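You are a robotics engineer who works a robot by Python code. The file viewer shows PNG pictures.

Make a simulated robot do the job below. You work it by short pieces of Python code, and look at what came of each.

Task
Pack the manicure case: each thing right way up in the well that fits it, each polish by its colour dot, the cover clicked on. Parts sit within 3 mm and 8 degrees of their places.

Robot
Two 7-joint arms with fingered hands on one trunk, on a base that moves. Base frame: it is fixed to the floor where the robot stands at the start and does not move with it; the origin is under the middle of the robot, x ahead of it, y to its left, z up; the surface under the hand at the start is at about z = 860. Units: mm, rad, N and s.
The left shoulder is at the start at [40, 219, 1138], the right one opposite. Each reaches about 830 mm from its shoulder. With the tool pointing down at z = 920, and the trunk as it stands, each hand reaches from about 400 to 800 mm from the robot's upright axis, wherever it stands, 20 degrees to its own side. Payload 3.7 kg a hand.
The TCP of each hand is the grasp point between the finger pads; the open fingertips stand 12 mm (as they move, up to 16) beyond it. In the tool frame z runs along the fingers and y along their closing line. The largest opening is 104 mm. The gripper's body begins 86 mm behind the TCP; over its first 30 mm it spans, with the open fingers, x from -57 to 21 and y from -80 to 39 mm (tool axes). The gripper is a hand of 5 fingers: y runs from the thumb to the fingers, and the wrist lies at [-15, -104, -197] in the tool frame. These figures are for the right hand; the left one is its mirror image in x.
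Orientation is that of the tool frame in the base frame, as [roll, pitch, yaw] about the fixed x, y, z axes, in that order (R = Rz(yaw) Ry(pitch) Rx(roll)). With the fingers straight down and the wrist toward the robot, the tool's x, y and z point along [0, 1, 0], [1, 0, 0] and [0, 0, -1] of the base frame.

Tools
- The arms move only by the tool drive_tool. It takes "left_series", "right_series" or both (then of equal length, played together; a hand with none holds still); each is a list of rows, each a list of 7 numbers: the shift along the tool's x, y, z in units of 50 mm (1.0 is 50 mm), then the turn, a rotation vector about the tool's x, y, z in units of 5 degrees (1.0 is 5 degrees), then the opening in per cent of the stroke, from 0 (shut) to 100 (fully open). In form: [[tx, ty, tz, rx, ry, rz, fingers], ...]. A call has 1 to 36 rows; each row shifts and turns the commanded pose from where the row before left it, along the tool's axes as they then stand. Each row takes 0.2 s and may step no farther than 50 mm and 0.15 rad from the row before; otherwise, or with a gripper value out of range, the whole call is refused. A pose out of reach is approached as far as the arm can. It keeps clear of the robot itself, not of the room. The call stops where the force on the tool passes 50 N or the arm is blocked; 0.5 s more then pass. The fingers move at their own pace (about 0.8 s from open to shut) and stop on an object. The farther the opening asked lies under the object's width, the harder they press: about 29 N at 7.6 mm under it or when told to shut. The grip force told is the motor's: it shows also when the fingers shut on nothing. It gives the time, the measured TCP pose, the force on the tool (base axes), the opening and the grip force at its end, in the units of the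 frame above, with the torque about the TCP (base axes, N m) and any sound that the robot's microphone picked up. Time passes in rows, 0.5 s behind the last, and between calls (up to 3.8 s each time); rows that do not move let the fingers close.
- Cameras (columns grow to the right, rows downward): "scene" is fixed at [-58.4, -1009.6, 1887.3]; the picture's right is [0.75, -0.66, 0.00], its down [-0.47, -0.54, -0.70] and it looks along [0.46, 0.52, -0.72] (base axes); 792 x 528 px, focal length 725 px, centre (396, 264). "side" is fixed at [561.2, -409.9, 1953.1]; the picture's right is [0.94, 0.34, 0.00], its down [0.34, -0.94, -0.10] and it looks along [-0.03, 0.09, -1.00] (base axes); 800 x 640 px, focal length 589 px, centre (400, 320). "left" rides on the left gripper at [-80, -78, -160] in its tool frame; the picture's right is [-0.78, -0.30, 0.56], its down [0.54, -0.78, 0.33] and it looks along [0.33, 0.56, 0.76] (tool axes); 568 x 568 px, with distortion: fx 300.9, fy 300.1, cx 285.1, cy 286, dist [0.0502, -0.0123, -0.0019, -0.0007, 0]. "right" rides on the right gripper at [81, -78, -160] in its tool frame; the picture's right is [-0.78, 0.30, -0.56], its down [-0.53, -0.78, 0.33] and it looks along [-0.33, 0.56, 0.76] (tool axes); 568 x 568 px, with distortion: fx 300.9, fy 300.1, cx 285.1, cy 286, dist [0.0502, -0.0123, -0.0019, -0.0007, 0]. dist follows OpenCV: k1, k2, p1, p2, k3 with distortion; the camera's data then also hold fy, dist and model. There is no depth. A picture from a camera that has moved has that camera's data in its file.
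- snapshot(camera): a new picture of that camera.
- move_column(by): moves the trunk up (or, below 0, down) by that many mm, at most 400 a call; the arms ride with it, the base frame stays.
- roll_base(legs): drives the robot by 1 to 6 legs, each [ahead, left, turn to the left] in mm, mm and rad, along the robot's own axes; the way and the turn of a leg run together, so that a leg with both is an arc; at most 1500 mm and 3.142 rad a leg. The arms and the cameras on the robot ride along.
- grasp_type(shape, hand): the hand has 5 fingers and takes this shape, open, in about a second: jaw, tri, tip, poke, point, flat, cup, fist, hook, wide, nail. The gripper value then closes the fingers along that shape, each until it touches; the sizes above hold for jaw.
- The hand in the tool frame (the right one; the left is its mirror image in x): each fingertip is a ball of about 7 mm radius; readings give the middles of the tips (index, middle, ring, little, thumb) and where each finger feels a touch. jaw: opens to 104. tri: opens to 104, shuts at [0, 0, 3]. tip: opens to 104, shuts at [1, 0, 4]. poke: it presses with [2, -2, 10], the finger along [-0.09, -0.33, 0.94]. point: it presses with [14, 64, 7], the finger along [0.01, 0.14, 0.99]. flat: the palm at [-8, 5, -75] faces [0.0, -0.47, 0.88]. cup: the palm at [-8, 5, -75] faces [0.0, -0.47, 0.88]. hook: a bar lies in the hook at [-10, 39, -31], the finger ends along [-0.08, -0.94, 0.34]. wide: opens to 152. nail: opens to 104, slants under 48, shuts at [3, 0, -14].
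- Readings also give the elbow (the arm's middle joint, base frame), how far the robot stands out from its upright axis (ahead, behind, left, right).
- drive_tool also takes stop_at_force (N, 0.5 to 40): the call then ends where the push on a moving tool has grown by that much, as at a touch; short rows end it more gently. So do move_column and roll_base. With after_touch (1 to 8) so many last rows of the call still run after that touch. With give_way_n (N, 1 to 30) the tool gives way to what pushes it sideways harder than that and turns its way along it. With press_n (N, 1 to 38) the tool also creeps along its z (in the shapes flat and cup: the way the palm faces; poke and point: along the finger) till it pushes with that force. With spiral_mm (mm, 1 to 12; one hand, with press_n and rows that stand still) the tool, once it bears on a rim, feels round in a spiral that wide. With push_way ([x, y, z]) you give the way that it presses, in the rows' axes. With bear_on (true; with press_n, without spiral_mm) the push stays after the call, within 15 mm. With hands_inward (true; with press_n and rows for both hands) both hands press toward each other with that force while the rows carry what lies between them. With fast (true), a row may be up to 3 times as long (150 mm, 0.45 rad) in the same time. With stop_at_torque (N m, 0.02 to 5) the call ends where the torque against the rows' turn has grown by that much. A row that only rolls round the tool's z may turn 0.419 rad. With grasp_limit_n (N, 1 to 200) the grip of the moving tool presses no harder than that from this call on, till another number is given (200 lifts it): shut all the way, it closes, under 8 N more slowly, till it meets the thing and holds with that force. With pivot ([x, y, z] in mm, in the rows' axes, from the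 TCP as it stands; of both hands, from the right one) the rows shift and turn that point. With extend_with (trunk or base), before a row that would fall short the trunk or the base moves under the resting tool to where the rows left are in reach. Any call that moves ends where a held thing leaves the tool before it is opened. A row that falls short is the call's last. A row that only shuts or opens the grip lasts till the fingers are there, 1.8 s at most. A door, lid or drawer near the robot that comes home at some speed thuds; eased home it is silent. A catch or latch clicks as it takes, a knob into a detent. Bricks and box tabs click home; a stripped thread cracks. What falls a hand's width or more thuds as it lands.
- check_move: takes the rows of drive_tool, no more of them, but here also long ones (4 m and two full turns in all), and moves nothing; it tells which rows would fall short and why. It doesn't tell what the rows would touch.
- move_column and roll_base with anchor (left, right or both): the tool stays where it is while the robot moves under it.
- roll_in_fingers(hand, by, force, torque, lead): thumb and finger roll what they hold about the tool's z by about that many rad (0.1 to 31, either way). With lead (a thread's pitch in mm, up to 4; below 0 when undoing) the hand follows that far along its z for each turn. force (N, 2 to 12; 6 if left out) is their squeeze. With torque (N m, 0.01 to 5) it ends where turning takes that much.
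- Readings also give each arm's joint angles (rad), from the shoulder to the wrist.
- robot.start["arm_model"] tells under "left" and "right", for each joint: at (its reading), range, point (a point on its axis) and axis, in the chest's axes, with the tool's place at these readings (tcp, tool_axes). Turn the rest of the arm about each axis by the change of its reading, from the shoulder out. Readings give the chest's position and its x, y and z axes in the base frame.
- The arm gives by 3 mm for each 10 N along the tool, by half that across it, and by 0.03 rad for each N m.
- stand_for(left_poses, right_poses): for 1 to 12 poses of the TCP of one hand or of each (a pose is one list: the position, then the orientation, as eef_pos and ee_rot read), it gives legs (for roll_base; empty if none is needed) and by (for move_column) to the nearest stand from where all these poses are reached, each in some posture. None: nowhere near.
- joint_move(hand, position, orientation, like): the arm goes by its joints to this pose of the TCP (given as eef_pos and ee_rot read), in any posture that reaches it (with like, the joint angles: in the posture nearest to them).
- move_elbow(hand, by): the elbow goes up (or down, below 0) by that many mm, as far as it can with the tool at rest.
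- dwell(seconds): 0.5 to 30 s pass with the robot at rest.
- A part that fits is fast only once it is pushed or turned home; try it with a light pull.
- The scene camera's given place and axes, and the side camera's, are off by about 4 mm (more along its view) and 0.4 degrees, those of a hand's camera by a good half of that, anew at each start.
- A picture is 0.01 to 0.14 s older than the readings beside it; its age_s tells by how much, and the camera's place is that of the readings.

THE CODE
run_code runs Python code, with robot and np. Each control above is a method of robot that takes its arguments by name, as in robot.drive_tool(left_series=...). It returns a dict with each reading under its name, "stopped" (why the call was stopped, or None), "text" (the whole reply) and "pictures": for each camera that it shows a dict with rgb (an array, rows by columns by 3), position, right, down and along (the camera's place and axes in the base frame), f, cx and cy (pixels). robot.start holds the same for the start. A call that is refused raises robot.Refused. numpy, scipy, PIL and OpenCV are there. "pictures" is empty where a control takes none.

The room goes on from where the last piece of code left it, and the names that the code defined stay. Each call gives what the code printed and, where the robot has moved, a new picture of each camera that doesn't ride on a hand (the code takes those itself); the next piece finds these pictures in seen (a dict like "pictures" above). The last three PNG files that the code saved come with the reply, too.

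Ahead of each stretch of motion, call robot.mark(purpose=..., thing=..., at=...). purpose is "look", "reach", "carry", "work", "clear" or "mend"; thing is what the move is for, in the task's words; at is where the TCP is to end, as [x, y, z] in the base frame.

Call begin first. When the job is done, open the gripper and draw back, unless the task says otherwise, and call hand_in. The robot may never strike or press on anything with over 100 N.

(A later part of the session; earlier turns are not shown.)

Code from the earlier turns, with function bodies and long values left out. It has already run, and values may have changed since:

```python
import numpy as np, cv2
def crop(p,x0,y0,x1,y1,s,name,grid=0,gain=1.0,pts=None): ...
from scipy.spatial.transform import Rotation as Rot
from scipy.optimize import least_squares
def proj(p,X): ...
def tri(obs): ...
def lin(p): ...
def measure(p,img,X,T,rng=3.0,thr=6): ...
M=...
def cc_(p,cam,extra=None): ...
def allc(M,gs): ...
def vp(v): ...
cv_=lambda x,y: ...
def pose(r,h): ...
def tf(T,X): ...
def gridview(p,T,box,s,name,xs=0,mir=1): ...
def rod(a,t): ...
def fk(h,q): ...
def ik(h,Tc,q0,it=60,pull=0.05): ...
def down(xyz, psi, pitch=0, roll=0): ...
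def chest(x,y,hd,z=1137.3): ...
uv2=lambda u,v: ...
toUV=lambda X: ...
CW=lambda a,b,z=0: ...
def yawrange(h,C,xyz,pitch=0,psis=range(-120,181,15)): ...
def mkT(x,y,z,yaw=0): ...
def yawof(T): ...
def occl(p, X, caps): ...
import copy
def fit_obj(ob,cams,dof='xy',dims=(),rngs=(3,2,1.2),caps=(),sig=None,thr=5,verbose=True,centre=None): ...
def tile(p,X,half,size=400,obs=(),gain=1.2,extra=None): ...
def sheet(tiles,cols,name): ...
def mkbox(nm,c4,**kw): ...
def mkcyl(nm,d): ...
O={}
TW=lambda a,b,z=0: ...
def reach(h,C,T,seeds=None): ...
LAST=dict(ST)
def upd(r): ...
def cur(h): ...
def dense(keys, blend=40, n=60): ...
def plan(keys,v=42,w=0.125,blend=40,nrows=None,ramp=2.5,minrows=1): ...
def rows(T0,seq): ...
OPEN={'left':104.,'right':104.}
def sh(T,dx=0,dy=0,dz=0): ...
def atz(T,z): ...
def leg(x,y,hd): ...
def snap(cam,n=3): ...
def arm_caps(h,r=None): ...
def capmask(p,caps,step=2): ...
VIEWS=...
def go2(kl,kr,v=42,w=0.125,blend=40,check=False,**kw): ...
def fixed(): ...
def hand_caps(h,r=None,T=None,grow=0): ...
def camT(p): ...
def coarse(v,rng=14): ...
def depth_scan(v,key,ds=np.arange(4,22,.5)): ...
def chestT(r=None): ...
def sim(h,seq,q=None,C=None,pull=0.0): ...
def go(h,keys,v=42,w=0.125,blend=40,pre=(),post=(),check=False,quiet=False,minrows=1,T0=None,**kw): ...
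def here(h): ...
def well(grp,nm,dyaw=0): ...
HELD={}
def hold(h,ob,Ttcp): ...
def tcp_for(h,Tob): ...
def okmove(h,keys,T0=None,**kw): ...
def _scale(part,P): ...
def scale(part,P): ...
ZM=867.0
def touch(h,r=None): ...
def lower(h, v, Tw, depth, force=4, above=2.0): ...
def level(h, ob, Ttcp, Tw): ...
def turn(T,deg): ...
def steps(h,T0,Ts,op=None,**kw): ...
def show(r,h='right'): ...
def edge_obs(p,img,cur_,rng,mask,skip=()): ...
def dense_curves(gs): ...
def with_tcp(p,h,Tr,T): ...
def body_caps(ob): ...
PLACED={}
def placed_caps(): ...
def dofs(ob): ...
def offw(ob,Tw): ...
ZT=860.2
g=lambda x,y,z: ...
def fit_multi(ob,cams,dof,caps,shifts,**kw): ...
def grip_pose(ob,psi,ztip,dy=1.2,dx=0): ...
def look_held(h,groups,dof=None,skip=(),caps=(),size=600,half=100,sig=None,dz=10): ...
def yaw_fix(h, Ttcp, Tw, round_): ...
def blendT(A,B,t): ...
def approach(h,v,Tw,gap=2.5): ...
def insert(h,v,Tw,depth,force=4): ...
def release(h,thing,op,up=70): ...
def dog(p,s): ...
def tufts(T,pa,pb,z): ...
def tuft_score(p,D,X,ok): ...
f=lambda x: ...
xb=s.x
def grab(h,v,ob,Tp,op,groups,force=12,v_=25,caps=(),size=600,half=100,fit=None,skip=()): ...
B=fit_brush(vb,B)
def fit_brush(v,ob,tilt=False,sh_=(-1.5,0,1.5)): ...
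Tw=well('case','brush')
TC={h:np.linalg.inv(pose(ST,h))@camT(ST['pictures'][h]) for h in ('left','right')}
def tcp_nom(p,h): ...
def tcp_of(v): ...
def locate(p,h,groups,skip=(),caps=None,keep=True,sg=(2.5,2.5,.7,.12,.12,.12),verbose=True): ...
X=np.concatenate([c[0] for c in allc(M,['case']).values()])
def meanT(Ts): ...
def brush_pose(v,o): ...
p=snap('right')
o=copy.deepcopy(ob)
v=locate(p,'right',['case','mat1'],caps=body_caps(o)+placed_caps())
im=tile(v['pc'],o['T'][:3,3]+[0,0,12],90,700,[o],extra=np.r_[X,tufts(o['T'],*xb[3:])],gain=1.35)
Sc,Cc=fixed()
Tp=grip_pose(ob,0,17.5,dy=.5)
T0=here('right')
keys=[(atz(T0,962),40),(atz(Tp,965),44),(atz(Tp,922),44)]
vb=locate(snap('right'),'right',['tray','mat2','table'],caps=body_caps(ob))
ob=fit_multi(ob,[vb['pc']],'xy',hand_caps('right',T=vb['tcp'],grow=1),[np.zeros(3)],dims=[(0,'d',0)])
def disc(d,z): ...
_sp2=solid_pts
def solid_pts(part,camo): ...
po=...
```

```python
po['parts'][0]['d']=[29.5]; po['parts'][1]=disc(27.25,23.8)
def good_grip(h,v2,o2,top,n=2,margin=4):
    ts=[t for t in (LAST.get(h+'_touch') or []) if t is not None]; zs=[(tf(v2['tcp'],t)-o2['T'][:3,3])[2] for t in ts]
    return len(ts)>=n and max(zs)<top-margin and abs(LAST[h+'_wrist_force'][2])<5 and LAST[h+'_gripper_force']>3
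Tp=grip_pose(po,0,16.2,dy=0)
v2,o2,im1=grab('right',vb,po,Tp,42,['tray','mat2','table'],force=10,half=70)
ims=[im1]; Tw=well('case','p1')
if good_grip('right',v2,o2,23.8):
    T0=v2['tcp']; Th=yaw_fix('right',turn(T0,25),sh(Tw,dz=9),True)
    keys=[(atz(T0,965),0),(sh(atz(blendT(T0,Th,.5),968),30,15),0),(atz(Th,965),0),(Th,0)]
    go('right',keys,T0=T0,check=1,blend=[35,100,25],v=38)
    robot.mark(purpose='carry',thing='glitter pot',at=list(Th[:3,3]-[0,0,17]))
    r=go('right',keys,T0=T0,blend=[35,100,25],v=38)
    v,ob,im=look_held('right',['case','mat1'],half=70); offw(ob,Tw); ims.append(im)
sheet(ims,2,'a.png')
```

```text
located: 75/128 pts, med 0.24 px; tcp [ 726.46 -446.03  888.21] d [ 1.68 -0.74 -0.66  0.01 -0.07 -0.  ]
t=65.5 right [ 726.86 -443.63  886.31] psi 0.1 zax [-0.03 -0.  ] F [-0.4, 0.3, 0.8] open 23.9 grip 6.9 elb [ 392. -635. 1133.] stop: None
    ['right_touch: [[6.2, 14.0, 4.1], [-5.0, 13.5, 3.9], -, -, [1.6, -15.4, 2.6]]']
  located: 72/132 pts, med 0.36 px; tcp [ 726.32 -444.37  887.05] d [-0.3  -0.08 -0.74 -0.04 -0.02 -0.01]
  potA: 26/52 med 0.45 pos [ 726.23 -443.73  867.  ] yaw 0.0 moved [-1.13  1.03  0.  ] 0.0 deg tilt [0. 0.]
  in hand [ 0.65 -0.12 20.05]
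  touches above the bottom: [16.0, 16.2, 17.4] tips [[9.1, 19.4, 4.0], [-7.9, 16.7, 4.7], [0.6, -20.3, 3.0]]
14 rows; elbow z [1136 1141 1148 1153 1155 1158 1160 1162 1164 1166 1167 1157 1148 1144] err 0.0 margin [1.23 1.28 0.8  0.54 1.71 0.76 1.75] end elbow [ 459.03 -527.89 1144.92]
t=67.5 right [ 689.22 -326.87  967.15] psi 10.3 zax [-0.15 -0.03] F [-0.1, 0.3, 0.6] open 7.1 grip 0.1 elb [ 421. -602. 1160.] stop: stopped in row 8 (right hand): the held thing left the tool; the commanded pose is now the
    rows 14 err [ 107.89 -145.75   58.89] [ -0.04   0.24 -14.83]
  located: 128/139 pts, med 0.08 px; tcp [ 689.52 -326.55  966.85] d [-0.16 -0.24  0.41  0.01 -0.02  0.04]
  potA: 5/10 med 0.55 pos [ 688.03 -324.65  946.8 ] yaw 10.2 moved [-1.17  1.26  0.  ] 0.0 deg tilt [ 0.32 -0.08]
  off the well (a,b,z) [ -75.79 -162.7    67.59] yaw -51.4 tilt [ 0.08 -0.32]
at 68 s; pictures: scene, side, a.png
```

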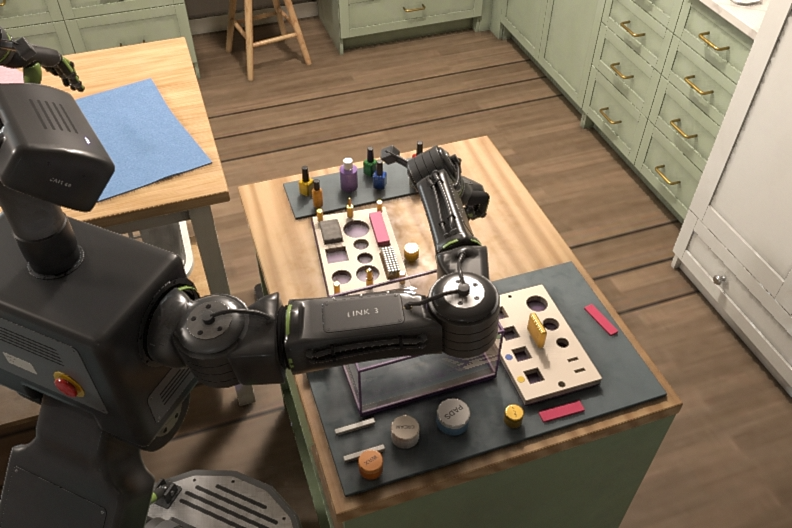

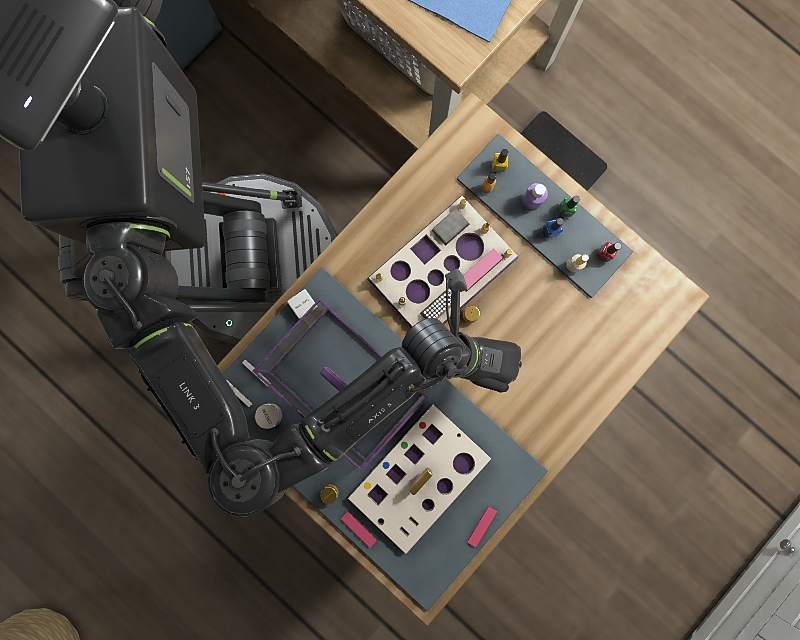

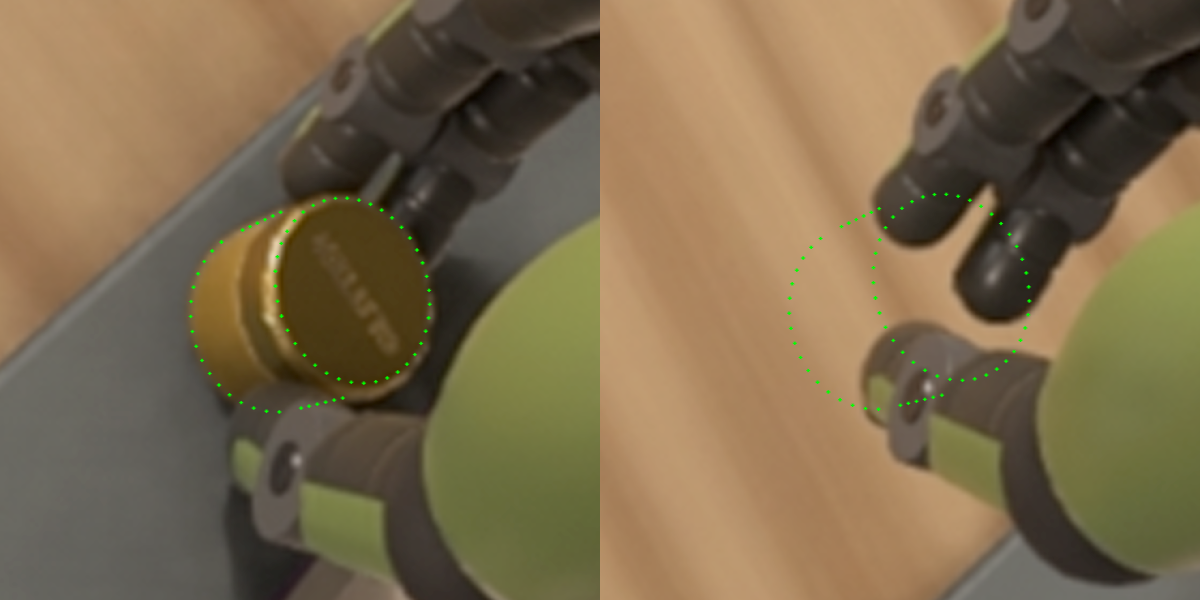

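```python
HELD.pop('right',None)
q=fit_obj(o2,[v2['pc']],'xyzrp',caps=hand_caps('right',v2['r'],T=v2['tcp'],grow=-1),sig=[3,3,.5,8,8,8],centre=v2['tcp'][:3,3],rngs=(3,2,1.5))
print('pot axis in tool',(np.linalg.inv(v2['tcp'])@q['T'])[:3,2:].T); print(LAST['right_fingertips'])
S_=cc_(snap('side',6),'side'); C_=cc_(snap('scene',6),'scene')
Xp,_=tri([(S_,(472.5,313.3)),(C_,(411,247.5))]); print(Xp,_)
pn=dict(po,T=mkT(Xp[0],Xp[1],ZT)); pn=fit_multi(pn,[S_,C_,v['pc']],'xy',[],[np.zeros(3)])
print('in case frame',tf(np.linalg.inv(mkT(*M['case'])),pn['T'][:3,3]))
sheet([tile(v2['pc'],q['T'][:3,3]+[0,0,12],45,480,[q],gain=1.5),tile(v['pc'],pn['T'][:3,3]+[0,0,12],35,480,[],gain=1.4),tile(S_,pn['T'][:3,3]+[0,0,12],16,480,[],gain=1.3),tile(C_,pn['T'][:3,3]+[0,0,12],16,480,[pn],gain=.9)],4,'a.png')
```

```text
potA pos [ 726.23 -443.51  867.35] yaw -0.0 tilt [-1.63 -0.81] d [-0.57 -0.06  0.33  0.81 -1.63] dims [] sd [0.2  0.19 0.42 0.36 0.51] [(0, 59, 0.17)]
pot axis in tool [[-0.01 -0.03 -1.  ]
 [ 0.87 -0.12 19.7 ]]
[[8.9, 12.0, 4.2], [-8.9, 8.4, 4.3], [-25.6, -7.4, -56.3], [-36.2, -8.0, -62.2], [0.1, -12.9, 3.4]]
[ 648.32 -256.18  881.69] [array([-0.1, -0.2]), array([0.2, 0. ])]
  potA: 137/185 med 0.31 pos [ 647.25 -256.89  860.2 ] yaw 0.0 moved [-1.08 -0.71  0.  ] 0.0 deg tilt [0. 0.]
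in case frame [ -19.57 -100.56  -19.01]
at 68 s; pictures: a.png
```

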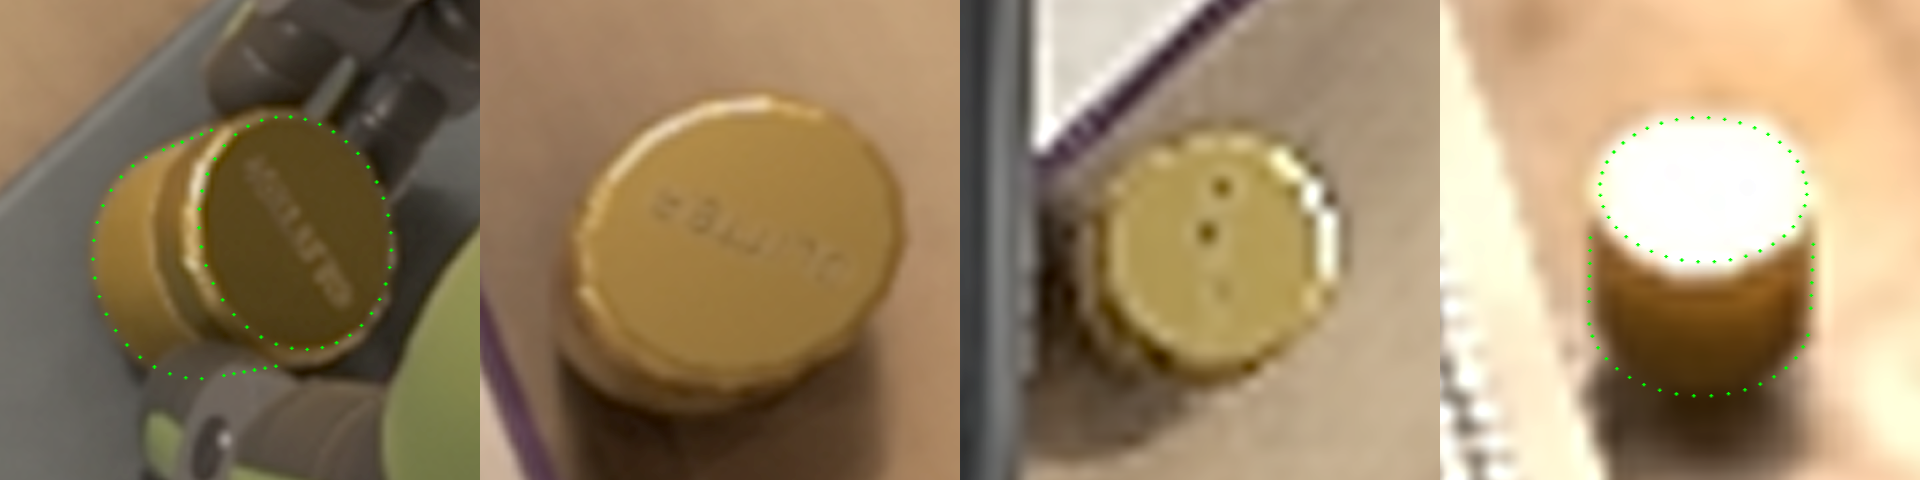

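```python
def tip_offsets(w_,h='right'):
    p=w_['p']; Tn=tcp_nom(p,h); pc=cc_(p,h); img=lin(p); out=[]
    for i in (0,1):
        c=np.array(w_['r'][h+'_fingertips'][i]); X=tf(Tn,c); vw=X-pc['position']; D=np.linalg.norm(vw); vw/=D
        e1=Tn[:3,2]-vw*(vw@Tn[:3,2]); e1/=np.linalg.norm(e1); e2=np.cross(vw,e1); x=np.array([0,0,7.])
        a=np.radians(np.linspace(-75,75,21)); N=np.outer(np.cos(a),e1)+np.outer(np.sin(a),e2); Tg=np.cross(N,vw)
        for rng in (4,2,1.5):
            q,n,ok=measure(pc,img,X+x[0]*e1+x[1]*e2+x[2]*N,Tg,rng,10)
            if ok.sum()<12: break
            s=least_squares(lambda x:np.r_[((proj(pc,X+x[0]*e1+x[1]*e2+x[2]*N)-q)*n).sum(1)[ok],(x[2]-7)*.3],x,loss='soft_l1',f_scale=.3); x=s.x
        else:
            d=Tn[:3,:3].T@(x[0]*e1+x[1]*e2); vt=Tn[:3,:3].T@vw; d=d-vt*d[2]/vt[2]
            if np.median(np.abs(s.fun))<.25: out.append(np.r_[i,d[:2],x[2]])
    return out
A=np.array([o for w_ in VIEWS if 'r' in w_ and w_['cam']=='right' and w_['r']['right_gripper_force']<1 for o in tip_offsets(w_)]); print(A); print(np.median(A[A[:,0]==0],0),np.median(A[A[:,0]==1],0))
```

```text
[[ 0.    0.54 -1.06  6.77]
 [ 1.    0.62  0.5   6.67]
 [ 0.    0.68 -1.43  6.56]
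 [ 1.    0.63  0.46  6.64]
 [ 0.   -0.63 -0.28  6.57]
 [ 1.    0.15 -0.92  6.8 ]
 [ 0.    0.47 -0.01  6.65]
 [ 1.    0.58  2.05  7.02]
 [ 0.   -0.15 -0.04  6.79]
 [ 1.    0.06 -0.3   6.88]
 [ 0.   -0.58 -0.64  6.6 ]
 [ 1.   -0.66 -0.51  6.85]
 [ 0.   -0.33 -0.58  6.46]
 [ 1.   -0.41 -0.23  6.74]
 [ 0.   -0.32 -0.55  6.79]
 [ 1.   -0.3  -0.59  6.99]]
[ 0.   -0.24 -0.57  6.63] [ 1.    0.11 -0.26  6.83]
at 68 s; pictures: none, as the robot has not moved
```

```python
Tp=grip_pose(pn,52,16.2,dy=0)
robot.mark(purpose='mend',thing='glitter pot',at=list(Tp[:3,3]))
r=upd(robot.grasp_type(shape='tip',hand='right')); OPEN['right']=104; print(r['right_fingertips'])
keys=[(atz(Tp,950),50),(atz(Tp,912),44)]
go('right',keys,check=1,blend=30)
r=go('right',keys,blend=30); print(r['right_fingertips'])
vb=locate(snap('right'),'right',['case','mat1','table'],caps=body_caps(pn)+placed_caps())
pn=fit_multi(pn,[vb['pc']],'xy',hand_caps('right',T=vb['tcp'],grow=1),[np.zeros(3)])
sheet([tile(vb['pc'],pn['T'][:3,3]+[0,0,30],110,800,[pn],gain=1.3)],1,'a.png')
```

```text
[[0.8, 55.1, 3.7], [-8.7, -5.2, -44.5], [-25.6, -7.4, -56.3], [-36.2, -8.0, -62.2], [-0.2, -56.9, 1.7]]
10 rows; elbow z [1160 1159 1158 1157 1155 1154 1152 1148 1142 1139] err 0.0 margin [1.25 1.43 0.88 0.79 1.35 0.85 2.08] end elbow [ 427.03 -587.32 1139.74]
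t=71.1 right [ 647.52 -259.15  910.55] psi 51.6 zax [-0.09 -0.12] F [-0.1, -0.2, 0.4] open 44.9 grip 0.0 elb [ 428. -590. 1142.] stop: None
    rows 10 err [ 0.27 -2.26 -1.45] [-0.12  0.09 -0.36]
[[0.4, 27.4, 4.2], [-9.2, -4.6, -46.8], [-25.0, -7.6, -55.6], [-36.2, -8.0, -62.2], [0.0, -32.0, 3.5]]
  located: 337/453 pts, med 0.18 px; tcp [ 647.42 -258.14  909.99] d [-0.81 -0.68 -0.78 -0.15  0.06 -0.06]
  potA: 39/64 med 0.33 pos [ 647.09 -257.84  860.2 ] yaw 0.0 moved [-0.16 -0.95  0.  ] 0.0 deg tilt [0. 0.]
at 71 s; pictures: scene, side, a.png
```

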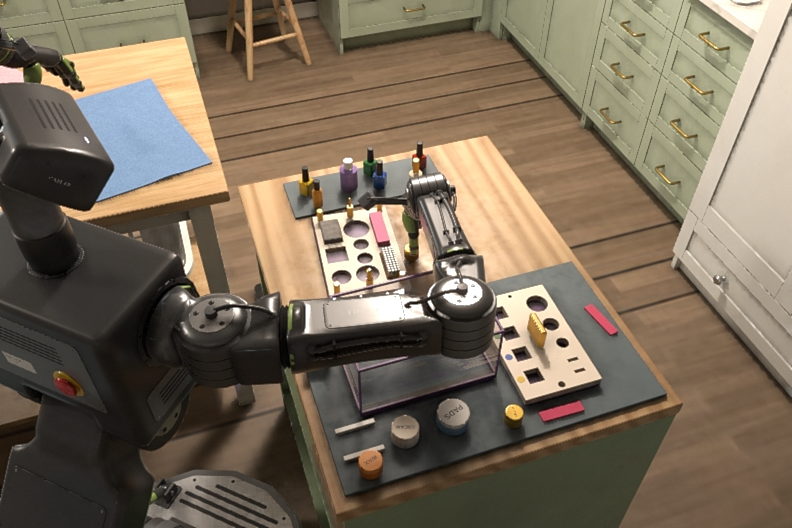

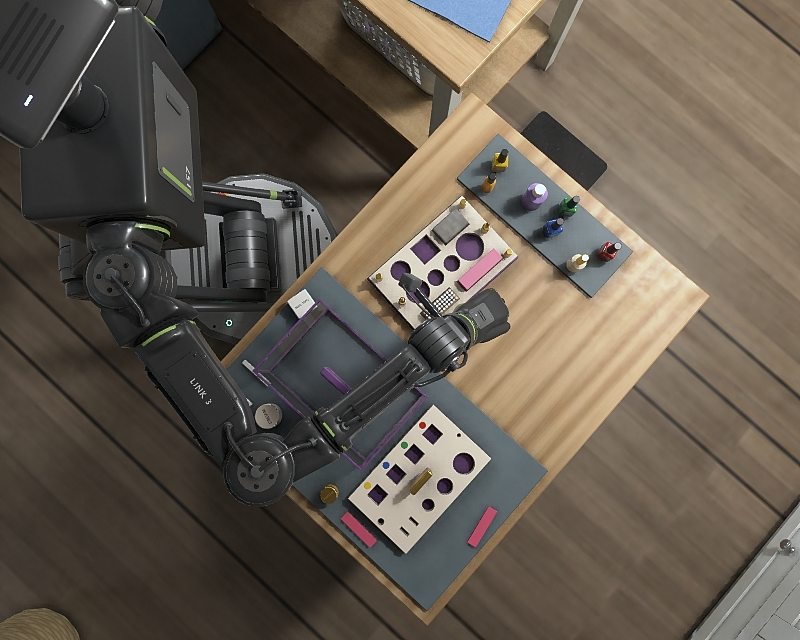

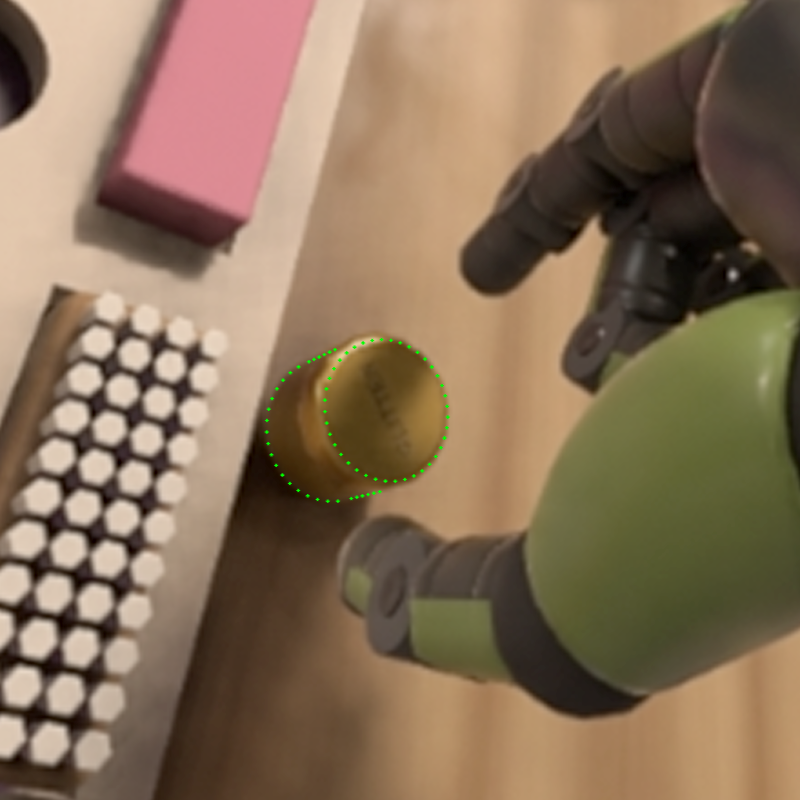

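```python
def grab(h,v,ob,psi,ztip,op,groups,force=8,v_=25,caps=(),size=600,half=100,fit=None,skip=(),dy=2.,dx=0.,mk=None):
    mk=mk or (lambda o:grip_pose(o,psi,ztip,dy,dx)); Tp=mk(ob)
    ft=lambda vv,o,sh_: fit(vv,o) if fit else fit_multi(o,[vv['pc']],dofs(o),hand_caps(h,T=vv['tcp'],grow=1),[s_*vv['tcp'][:3,1] for s_ in sh_])
    r=go(h,[(sh(Tp,dz=1.5),op)],v=v_,T0=v['tcp'],quiet=True)
    v1=locate(snap(h),h,groups,caps=body_caps(ob)+list(caps),keep=False,skip=skip); o1=ft(v1,ob,(0,))
    if np.linalg.norm(o1['T'][:3,3]-ob['T'][:3,3])<2.5: ob=dict(o1,T=blendT(ob['T'],o1['T'],.7)); Tp=mk(ob)
    r=upd(robot.drive_tool(**{h+'_series':rows(v1['tcp'],[(Tp,op),(Tp,0)])},grasp_limit_n=force)); OPEN[h]=0; show(r,h)
    v2=locate(snap(h),h,groups,caps=body_caps(ob)+list(caps),skip=skip)
    o2=ft(v2,ob,(0,1.5,-1.5)); hold(h,o2,v2['tcp'])
    ts=[t for t in (r.get(h+'_touch') or []) if t is not None]
    if ts: print('  touches above the bottom:',[round(float((tf(v2['tcp'],t)-o2['T'][:3,3])[2]),1) for t in ts],'tips',np.array(r[h+'_fingertips'])[[0,1,4]].tolist())
    return v2,o2,tile(v2['pc'],o2['T'][:3,3]+[0,0,10],half,size,[o2],gain=1.35)
ps=dict(pn,parts=[dict(k='cyl',d=[29.5],z=[0,23.8],r=[1.2],inner=0,rb=0,n=56)])
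ps=fit_multi(ps,[vb['pc']],'xy',hand_caps('right',T=vb['tcp'],grow=1),[np.zeros(3)])
v2,o2,im1=grab('right',vb,ps,52,16.0,42,['case','mat1','table'],force=4,half=60,caps=placed_caps(),dx=-.3)
T0=v2['tcp']; robot.mark(purpose='carry',thing='glitter pot',at=list(well('case','p1')[:3,3]+[0,0,11]))
r=steps('right',T0,[sh(T0,dz=3),sh(T0,dz=7)]); print(np.array(r['right_fingertips'])[[0,4]].tolist())
r=upd(robot.dwell(seconds=1.5)); show(r); print(np.array(r['right_fingertips'])[[0,4]].tolist())
p=snap('right'); sheet([im1,crop(v2['p'],205,275,325,395,5,None,0,1.35),crop(p,205,275,325,395,5,None,0,1.35)],3,'a.png')
```

```text
potA: 51/63 med 0.25 pos [ 646.75 -257.67  860.2 ] yaw 0.0 moved [-0.34  0.17  0.  ] 0.0 deg tilt [0. 0.]
  located: 296/413 pts, med 0.20 px; tcp [ 647.01 -255.03  880.87] d [-0.86 -0.25  0.65  0.07  0.05  0.04]
  potA: 34/52 med 0.26 pos [ 645.94 -257.4   860.2 ] yaw 0.0 moved [-0.81  0.27  0.  ] 0.0 deg tilt [0. 0.]
t=73.6 right [ 648.71 -255.53  880.87] psi 52.1 zax [0.24 0.22] F [0.1, -0.1, 0.0] open 25.9 grip 4.3 elb [ 430. -588. 1133.] stop: None
    ['right_touch: [[0.9, 15.5, 4.3], -, -, -, [0.5, -15.7, 2.8]]']
  located: 292/412 pts, med 0.18 px; tcp [ 648.29 -255.97  880.36] d [-0.54 -0.12 -0.85 -0.03  0.08 -0.19]
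  potA: 26/43 med 0.31 pos [ 647.24 -256.28  860.19] yaw 0.0 moved [ 1.06  1.2  -0.01] 0.0 deg tilt [0. 0.]
  in hand [ 0.64 -0.97 20.17]
  touches above the bottom: [15.9, 17.3] tips [[-0.3, 20.2, 3.4], [-9.0, -3.2, -50.3], [0.4, -21.4, 3.0]]
t=74.7 right [ 647.99 -257.27  885.66] psi 52.1 zax [0.24 0.22] F [-0.6, 0.7, -0.4] open 24.3 grip 3.7 elb [ 430. -588. 1134.] stop: None
    ['right_touch: [[-0.2, 15.2, 4.1], -, -, -, [-0.9, -15.1, 3.1]]']
[[-0.3, 20.2, 3.4], [0.3, -20.2, 3.1]]
t=76.2 right [ 647.99 -257.17  885.56] psi 52.1 zax [0.24 0.22] F [0.6, -0.7, 1.1] open 24.3 grip 4.1 elb [ 428. -587. 1132.] stop: None
    ['right_mean force: [0.21, 0.08, -0.2]', 'right_touch: [[-0.3, 14.4, 4.5], -, -, -, [-0.3, -15.2, 3.6]]']
[[-0.3, 20.2, 3.4], [0.3, -20.2, 3.1]]
at 76 s; pictures: scene, side, a.png
```

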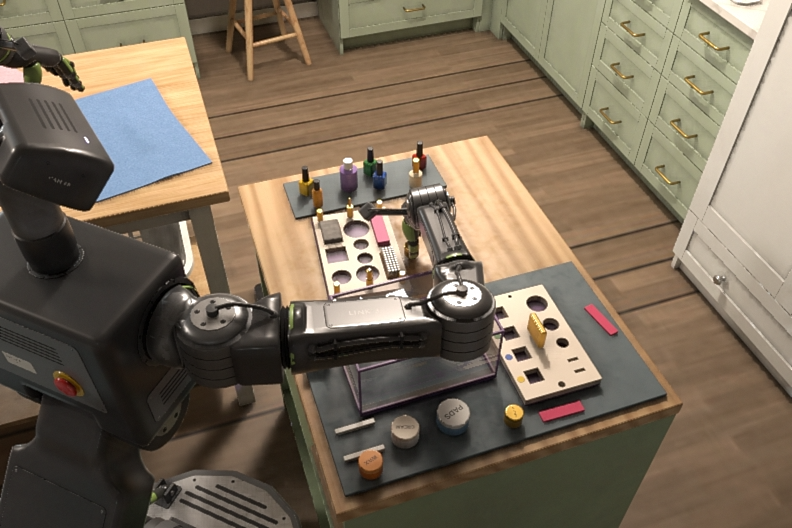

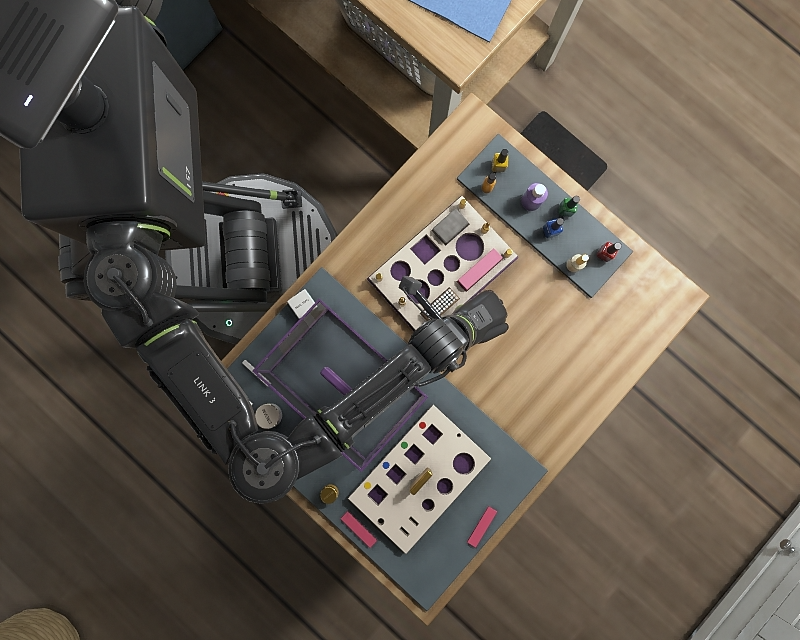

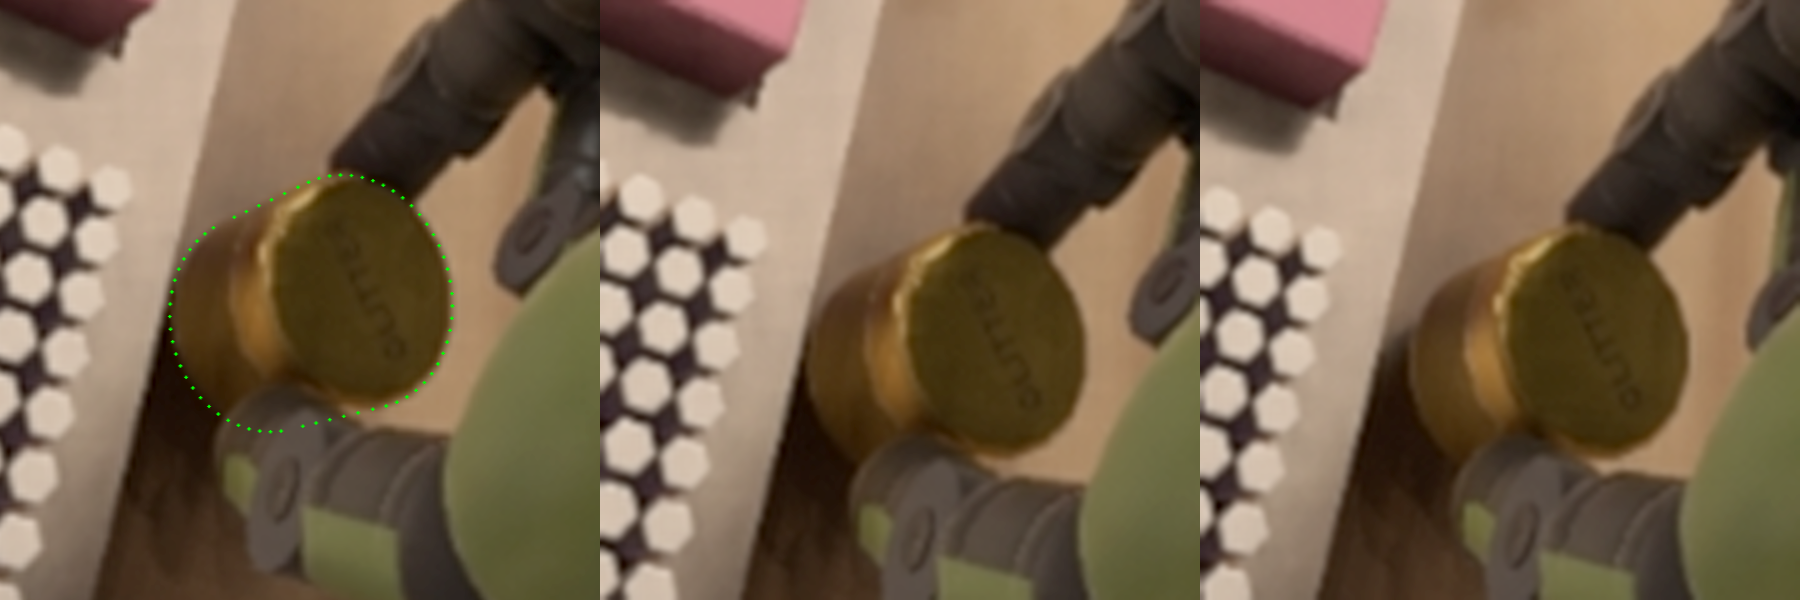

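```python
def settle_in(h,Tw,depth,groups,fit_dof=None,half=70,force=4,gap=2.5,caps=(),tol=2.2):
    # from the hover: look, come down to the rim, look again, go in
    v,ob,im=look_held(h,groups,half=half,dof=fit_dof,caps=caps); offw(ob,Tw)
    G=np.linalg.inv(v['tcp'])@ob['T']; mv=np.linalg.norm(G[:3,3]-HELD[h]['G'][:3,3])
    if mv>tol: print('  moved in the hand by',mv); return None,[im]
    HELD[h]['G']=blendT(HELD[h]['G'],G,.6)
    approach(h,v,Tw,gap)
    v,ob,im2=look_held(h,groups,half=half,dof=fit_dof,caps=caps); G=np.linalg.inv(v['tcp'])@ob['T']
    if np.linalg.norm(G[:3,3]-HELD[h]['G'][:3,3])<1.2: HELD[h]['G']=blendT(HELD[h]['G'],G,.35)
    ob['T']=v['tcp']@HELD[h]['G']; offw(ob,Tw)
    r,d=insert(h,v,Tw,depth,force)
    p=snap(h); c=proj(p,here(h)[:3,3]+[0,0,-8]); x0,y0=int(c[0]-75),int(c[1]-75)
    return d,[im,crop(p,x0,y0,x0+150,y0+150,4,None,0,1.35)]
Tw=well('case','p1'); T0=here('right'); Th=yaw_fix('right',T0,sh(Tw,dz=9),True)
r=go('right',[(atz(T0,945),0),(atz(Th,945),0),(Th,0)],blend=[25,22],v=30)
if not r['stopped']:
    d,ims=settle_in('right',Tw,8,['case','mat1']); sheet(ims,2,'a.png')
```

```text
t=78.5 right [ 582.89 -178.67  909.66] psi 52.2 zax [0.23 0.3 ] F [0.7, 0.2, 0.6] open 24.3 grip 4.4 elb [ 450. -551. 1147.] stop: None
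    ['right_touch: [[-0.3, 15.1, 4.2], -, -, -, [-1.0, -14.8, 2.9]]']
    rows 9 err [0.9  1.61 1.28] [0.08 0.01 0.11]
  located: 284/360 pts, med 0.17 px; tcp [ 582.77 -177.6   908.09] d [-1.14  0.15 -1.95  0.02  0.05 -0.04]
  potA: 29/43 med 0.32 pos [ 582.07 -178.01  887.92] yaw 0.1 moved [ 0.37 -0.11  0.  ] 0.0 deg tilt [ 0.06 -0.04]
  off the well (a,b,z) [2.78 0.26 8.71] yaw -61.5 tilt [-0.01 -0.07]
t=79.3 right [ 581.77 -181.5   900.69] psi 52.1 zax [0.15 0.29] F [-0.3, -0.1, 0.7] open 24.3 grip 3.8 elb [ 448. -554. 1140.] stop: None
    ['right_touch: [[-0.2, 14.6, 4.2], -, -, -, [-0.8, -14.4, 2.9]]']
  located: 277/346 pts, med 0.17 px; tcp [ 581.82 -181.23  903.2 ] d [-0.75 -0.4  -0.29  0.04  0.08 -0.06]
  potA: 32/46 med 0.25 pos [ 581.19 -181.4   883.03] yaw 0.0 moved [0.18 0.18 0.  ] -0.0 deg tilt [-0.04 -0.05]
  off the well (a,b,z) [-0.78 -0.54  3.82] yaw -61.6 tilt [-0.07  0.01]
t=80.9 right [ 581.42 -180.53  892.9 ] psi 52.2 zax [0.08 0.2 ] F [0.7, 0.8, 0.9] open 24.5 grip 4.0 elb [ 448. -554. 1140.] stop: stopped in row 4 (right hand): the force on the tool changed by as much as was asked; the 
    ['right_touch: [[-0.1, 15.0, 4.1], -, -, -, [0.4, -14.7, 4.0]]']
   depth 6.5 of 8.0 side err [-0.3  -0.24]
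at 81 s; pictures: scene, side, a.png
```

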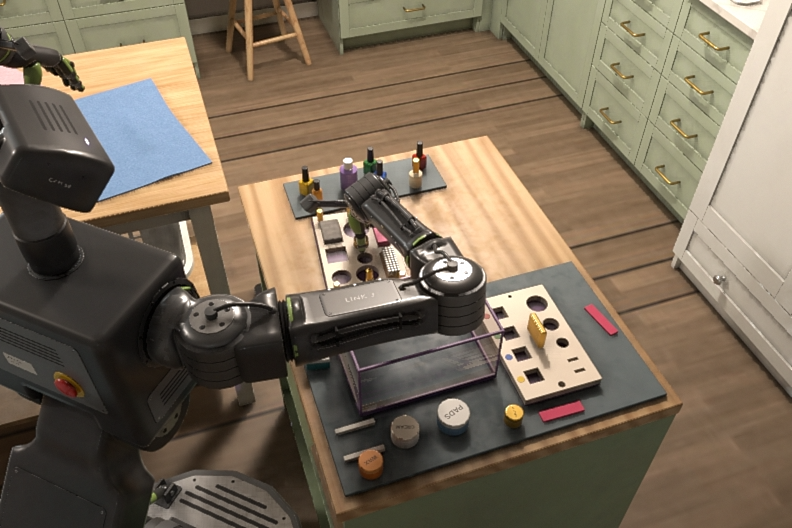

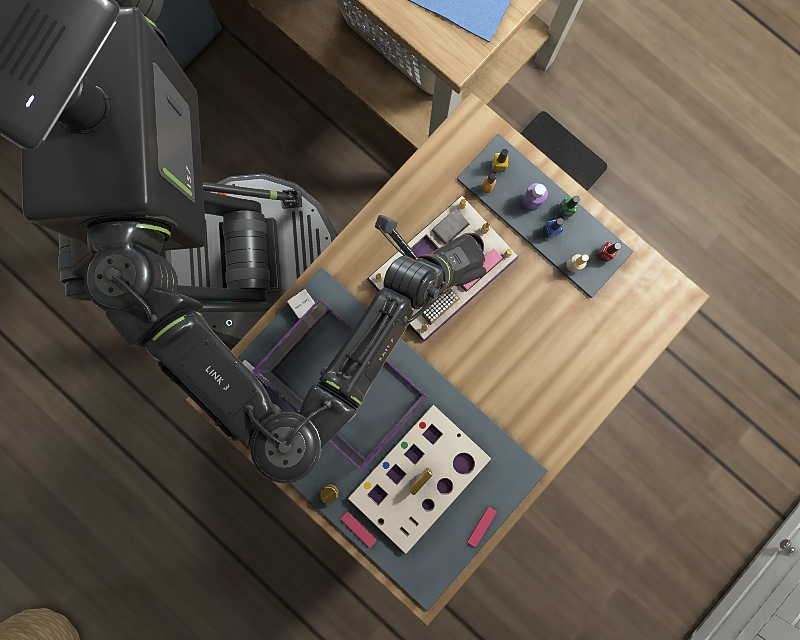

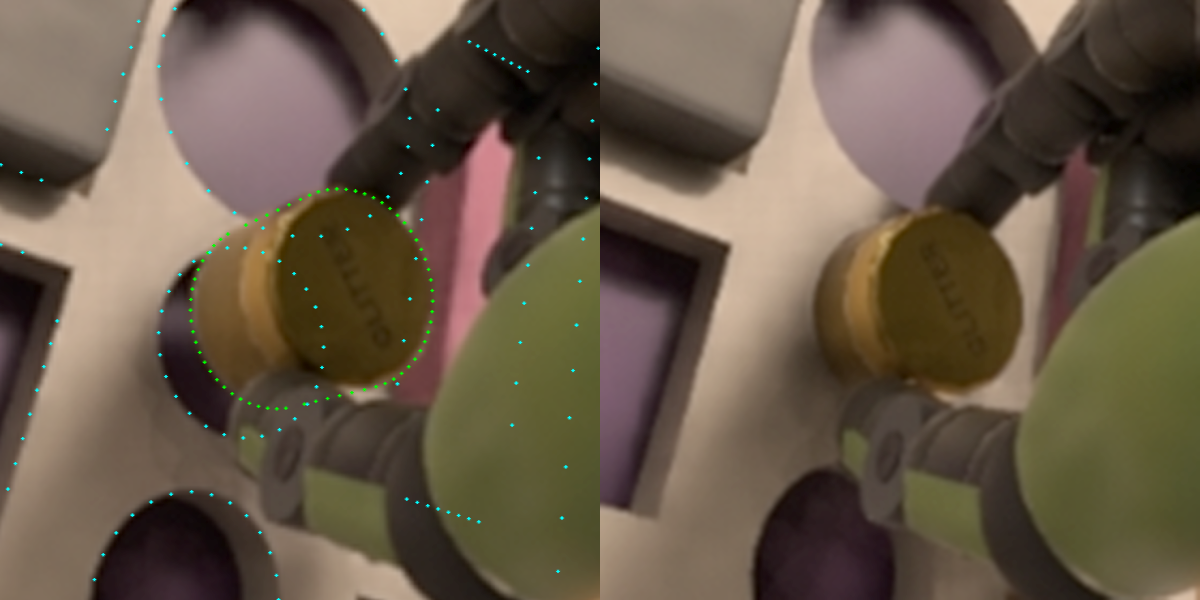

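```python
release('right','glitter pot',38)
PLACED['potA']=dict(ps,T=sh(well('case','p1'),dz=-11))
T0=here('right'); r=go('right',[(sh(T0,20,-10,72),38)] if 0 else [(sh(T0,dz=30),38),(sh(turn(T0,-8),25,-30,78),44)],blend=25)
r=upd(robot.grasp_type(shape='nail',hand='right')); OPEN['right']=104; print(r['right_fingertips'])
Sc,Cc=fixed(); S_=cc_(snap('side',4),'side'); C_=cc_(snap('scene',4),'scene')
for nm in ('fA','fB'):
    O[nm]['T'][2,3]=ZM; O[nm]['parts']=[dict(k='box',d=[74,17.2],z=[0,4.],bot=0)]
    O[nm]=fit_obj(O[nm],[Sc,Cc],'xyw',[(0,'z',1),(0,'d',0),(0,'d',1)])
f=O['fA']; Tf=down(tf(f['T'],[26,0,15]),yawof(f['T'])-90)
keys=[(atz(blendT(here('right'),Tf,.55),985),60),(atz(Tf,965),30),(atz(Tf,905),28)]; keys[0][0][:2,3]+=[35,20]
go('right',keys,check=1,blend=[120,35])
robot.mark(purpose='reach',thing='nail file',at=list(atz(Tf,870)[:3,3]))
r=go('right',keys,blend=[120,35]); print(r['right_fingertips'])
vb=locate(snap('right'),'right',['tray','mat2','table'],caps=body_caps(f))
f=fit_multi(f,[vb['pc']],'xyw',hand_caps('right',T=vb['tcp'],grow=0),[np.zeros(3)])
sheet([tile(vb['pc'],vb['tcp'][:3,3]+[0,0,-10],100,800,[f],extra=tf(vb['tcp'],r['right_fingertips']),gain=1.4)],1,'a.png')
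```

```text
t=82.2 right [ 581.42 -180.63  892.8 ] psi 52.1 zax [0.15 0.29] F [0.2, 0.0, -0.1] open 37.3 grip 0.1 elb [ 448. -554. 1140.] stop: None
t=83.6 right [ 605.22 -211.03  971.1 ] psi 44.1 zax [0.19 0.35] F [-0.2, 0.3, -0.2] open 42.6 grip 0.0 elb [ 440. -574. 1161.] stop: None
    rows 5 err [-1.2 -0.4  0.3] [ 0.08 -0.    0.04]
[[0.5, 58.3, 1.5], [-8.1, -4.3, -48.2], [-24.9, -6.4, -56.2], [-35.3, -8.6, -63.1], [0.3, -59.0, 2.3]]
fA pos [ 791.82 -612.49  867.  ] yaw 77.7 tilt [0. 0.] d [-1.07  0.68  0.03] dims [ 5.47 74.15 17.5 ] sd [0.19 0.18 0.3 ] [(0, 49, 0.08), (1, 49, 0.11)]
fB pos [ 585.23 -692.27  867.  ] yaw -23.8 tilt [0. 0.] d [-0.91  0.62  0.02] dims [ 5.   73.49 18.19] sd [0.18 0.11 0.26] [(0, 48, 0.08), (1, 49, 0.05)]
14 rows; elbow z [1162 1161 1160 1160 1159 1158 1158 1157 1155 1154 1152 1145 1138 1135] err 0.0 margin [1.23 1.33 0.85 0.65 1.53 0.94 2.4 ] end elbow [ 403.23 -618.73 1135.7 ]
t=92.2 right [ 798.92 -587.63  907.3 ] psi -12.4 zax [ 0.02 -0.01] F [0.4, 0.5, 0.1] open 27.3 grip 0.0 elb [ 406. -621. 1132.] stop: None
    rows 14 err [ 1.54 -0.54  2.3 ] [-0.01 -0.02 -0.07]
[[2.1, 21.1, -13.2], [-8.9, -4.4, -46.2], [-24.6, -7.8, -55.2], [-37.8, -7.4, -62.6], [3.3, -21.4, -15.2]]
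  located: 134/177 pts, med 0.11 px; tcp [ 801.21 -589.83  906.71] d [ 2.14 -1.97 -0.14 -0.06  0.08 -0.04]
  fA: 19/20 med 0.21 pos [ 792.05 -611.37  867.  ] yaw 77.8 moved [0.22 1.12 0.  ] 0.1 deg tilt [0. 0.]
at 92 s; pictures: scene, side, a.png
```

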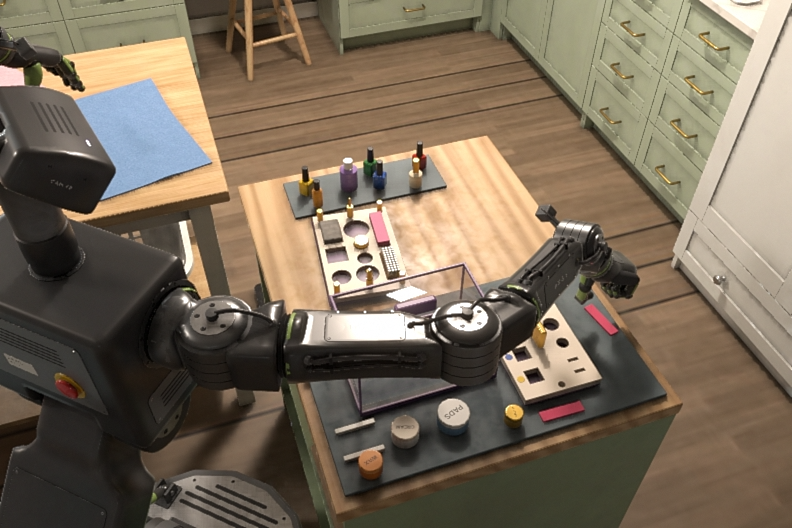

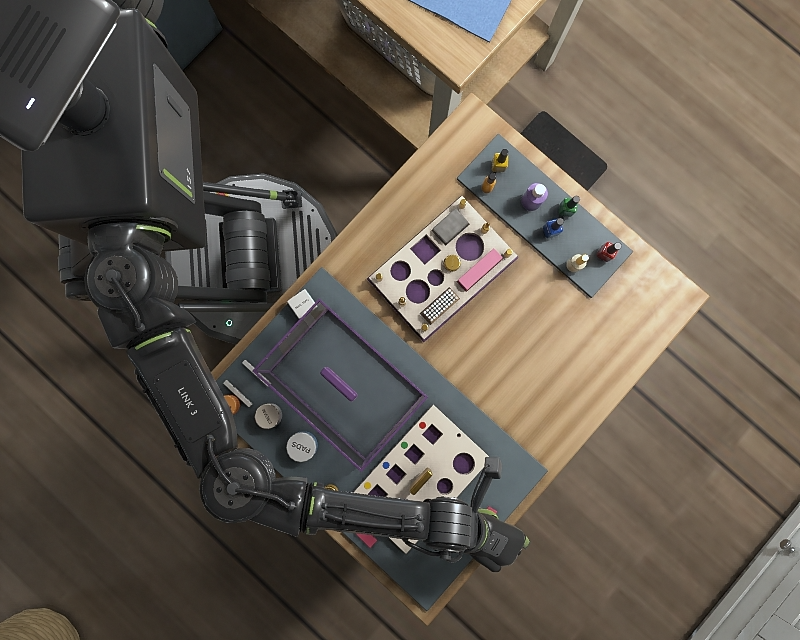

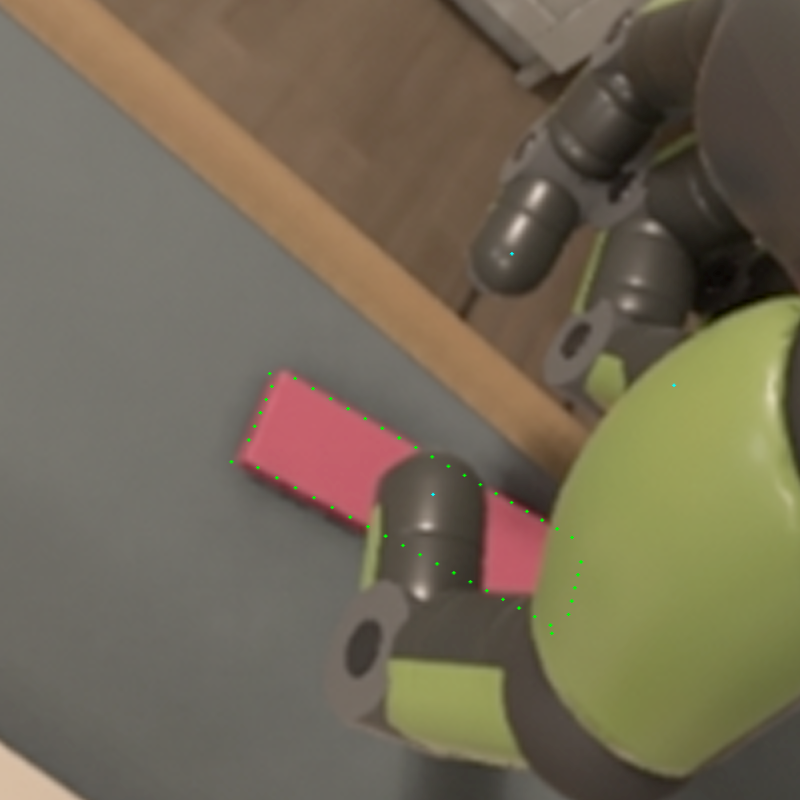

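```python
def nail_pose(f,psi,along,clear):
    T=down(tf(f['T'],[along,0,0]),psi); T[2,3]=ZM+clear-7; T[:3,3]-=T[:3,0]*2.7; return T
Tf=nail_pose(f,yawof(f['T'])-90,26,5)
r=go('right',[(Tf,27)],v=22,T0=vb['tcp'])
v1=locate(snap('right'),'right',['tray','mat2','table'],caps=body_caps(f),keep=False)
f1=fit_multi(f,[v1['pc']],'xyw',hand_caps('right',T=v1['tcp'],grow=0),[np.zeros(3)],sig=[1,1,1,1,1,.5])
tips=np.array(LAST['right_fingertips'])[[0,4]]; print('tips in file frame',tf(np.linalg.inv(f1['T'])@v1['tcp'],tips))
sheet([tile(v1['pc'],v1['tcp'][:3,3]+[0,0,8],80,700,[f1],extra=tf(v1['tcp'],tips),gain=1.4)],1,'a.png')
```

```text
t=93.6 right [ 796.81 -587.33  863.31] psi -12.4 zax [ 0.02 -0.01] F [0.2, -0.8, -1.1] open 26.5 grip 0.0 elb [ 404. -621. 1121.] stop: None
    rows 5 err [-0.17  1.26 -1.69] [-0.   -0.02 -0.21]
  located: 101/123 pts, med 0.13 px; tcp [ 796.69 -587.27  863.19] d [ 0.94 -2.52 -0.97 -0.05  0.01 -0.06]
  fA: 19/19 med 0.14 pos [ 792.34 -610.54  867.  ] yaw 77.7 moved [0.3  0.83 0.  ] -0.1 deg tilt [0. 0.]
tips in file frame [[ 25.75 -20.4    9.35]
 [ 27.    22.09  11.42]]
at 94 s; pictures: scene, side, a.png
```

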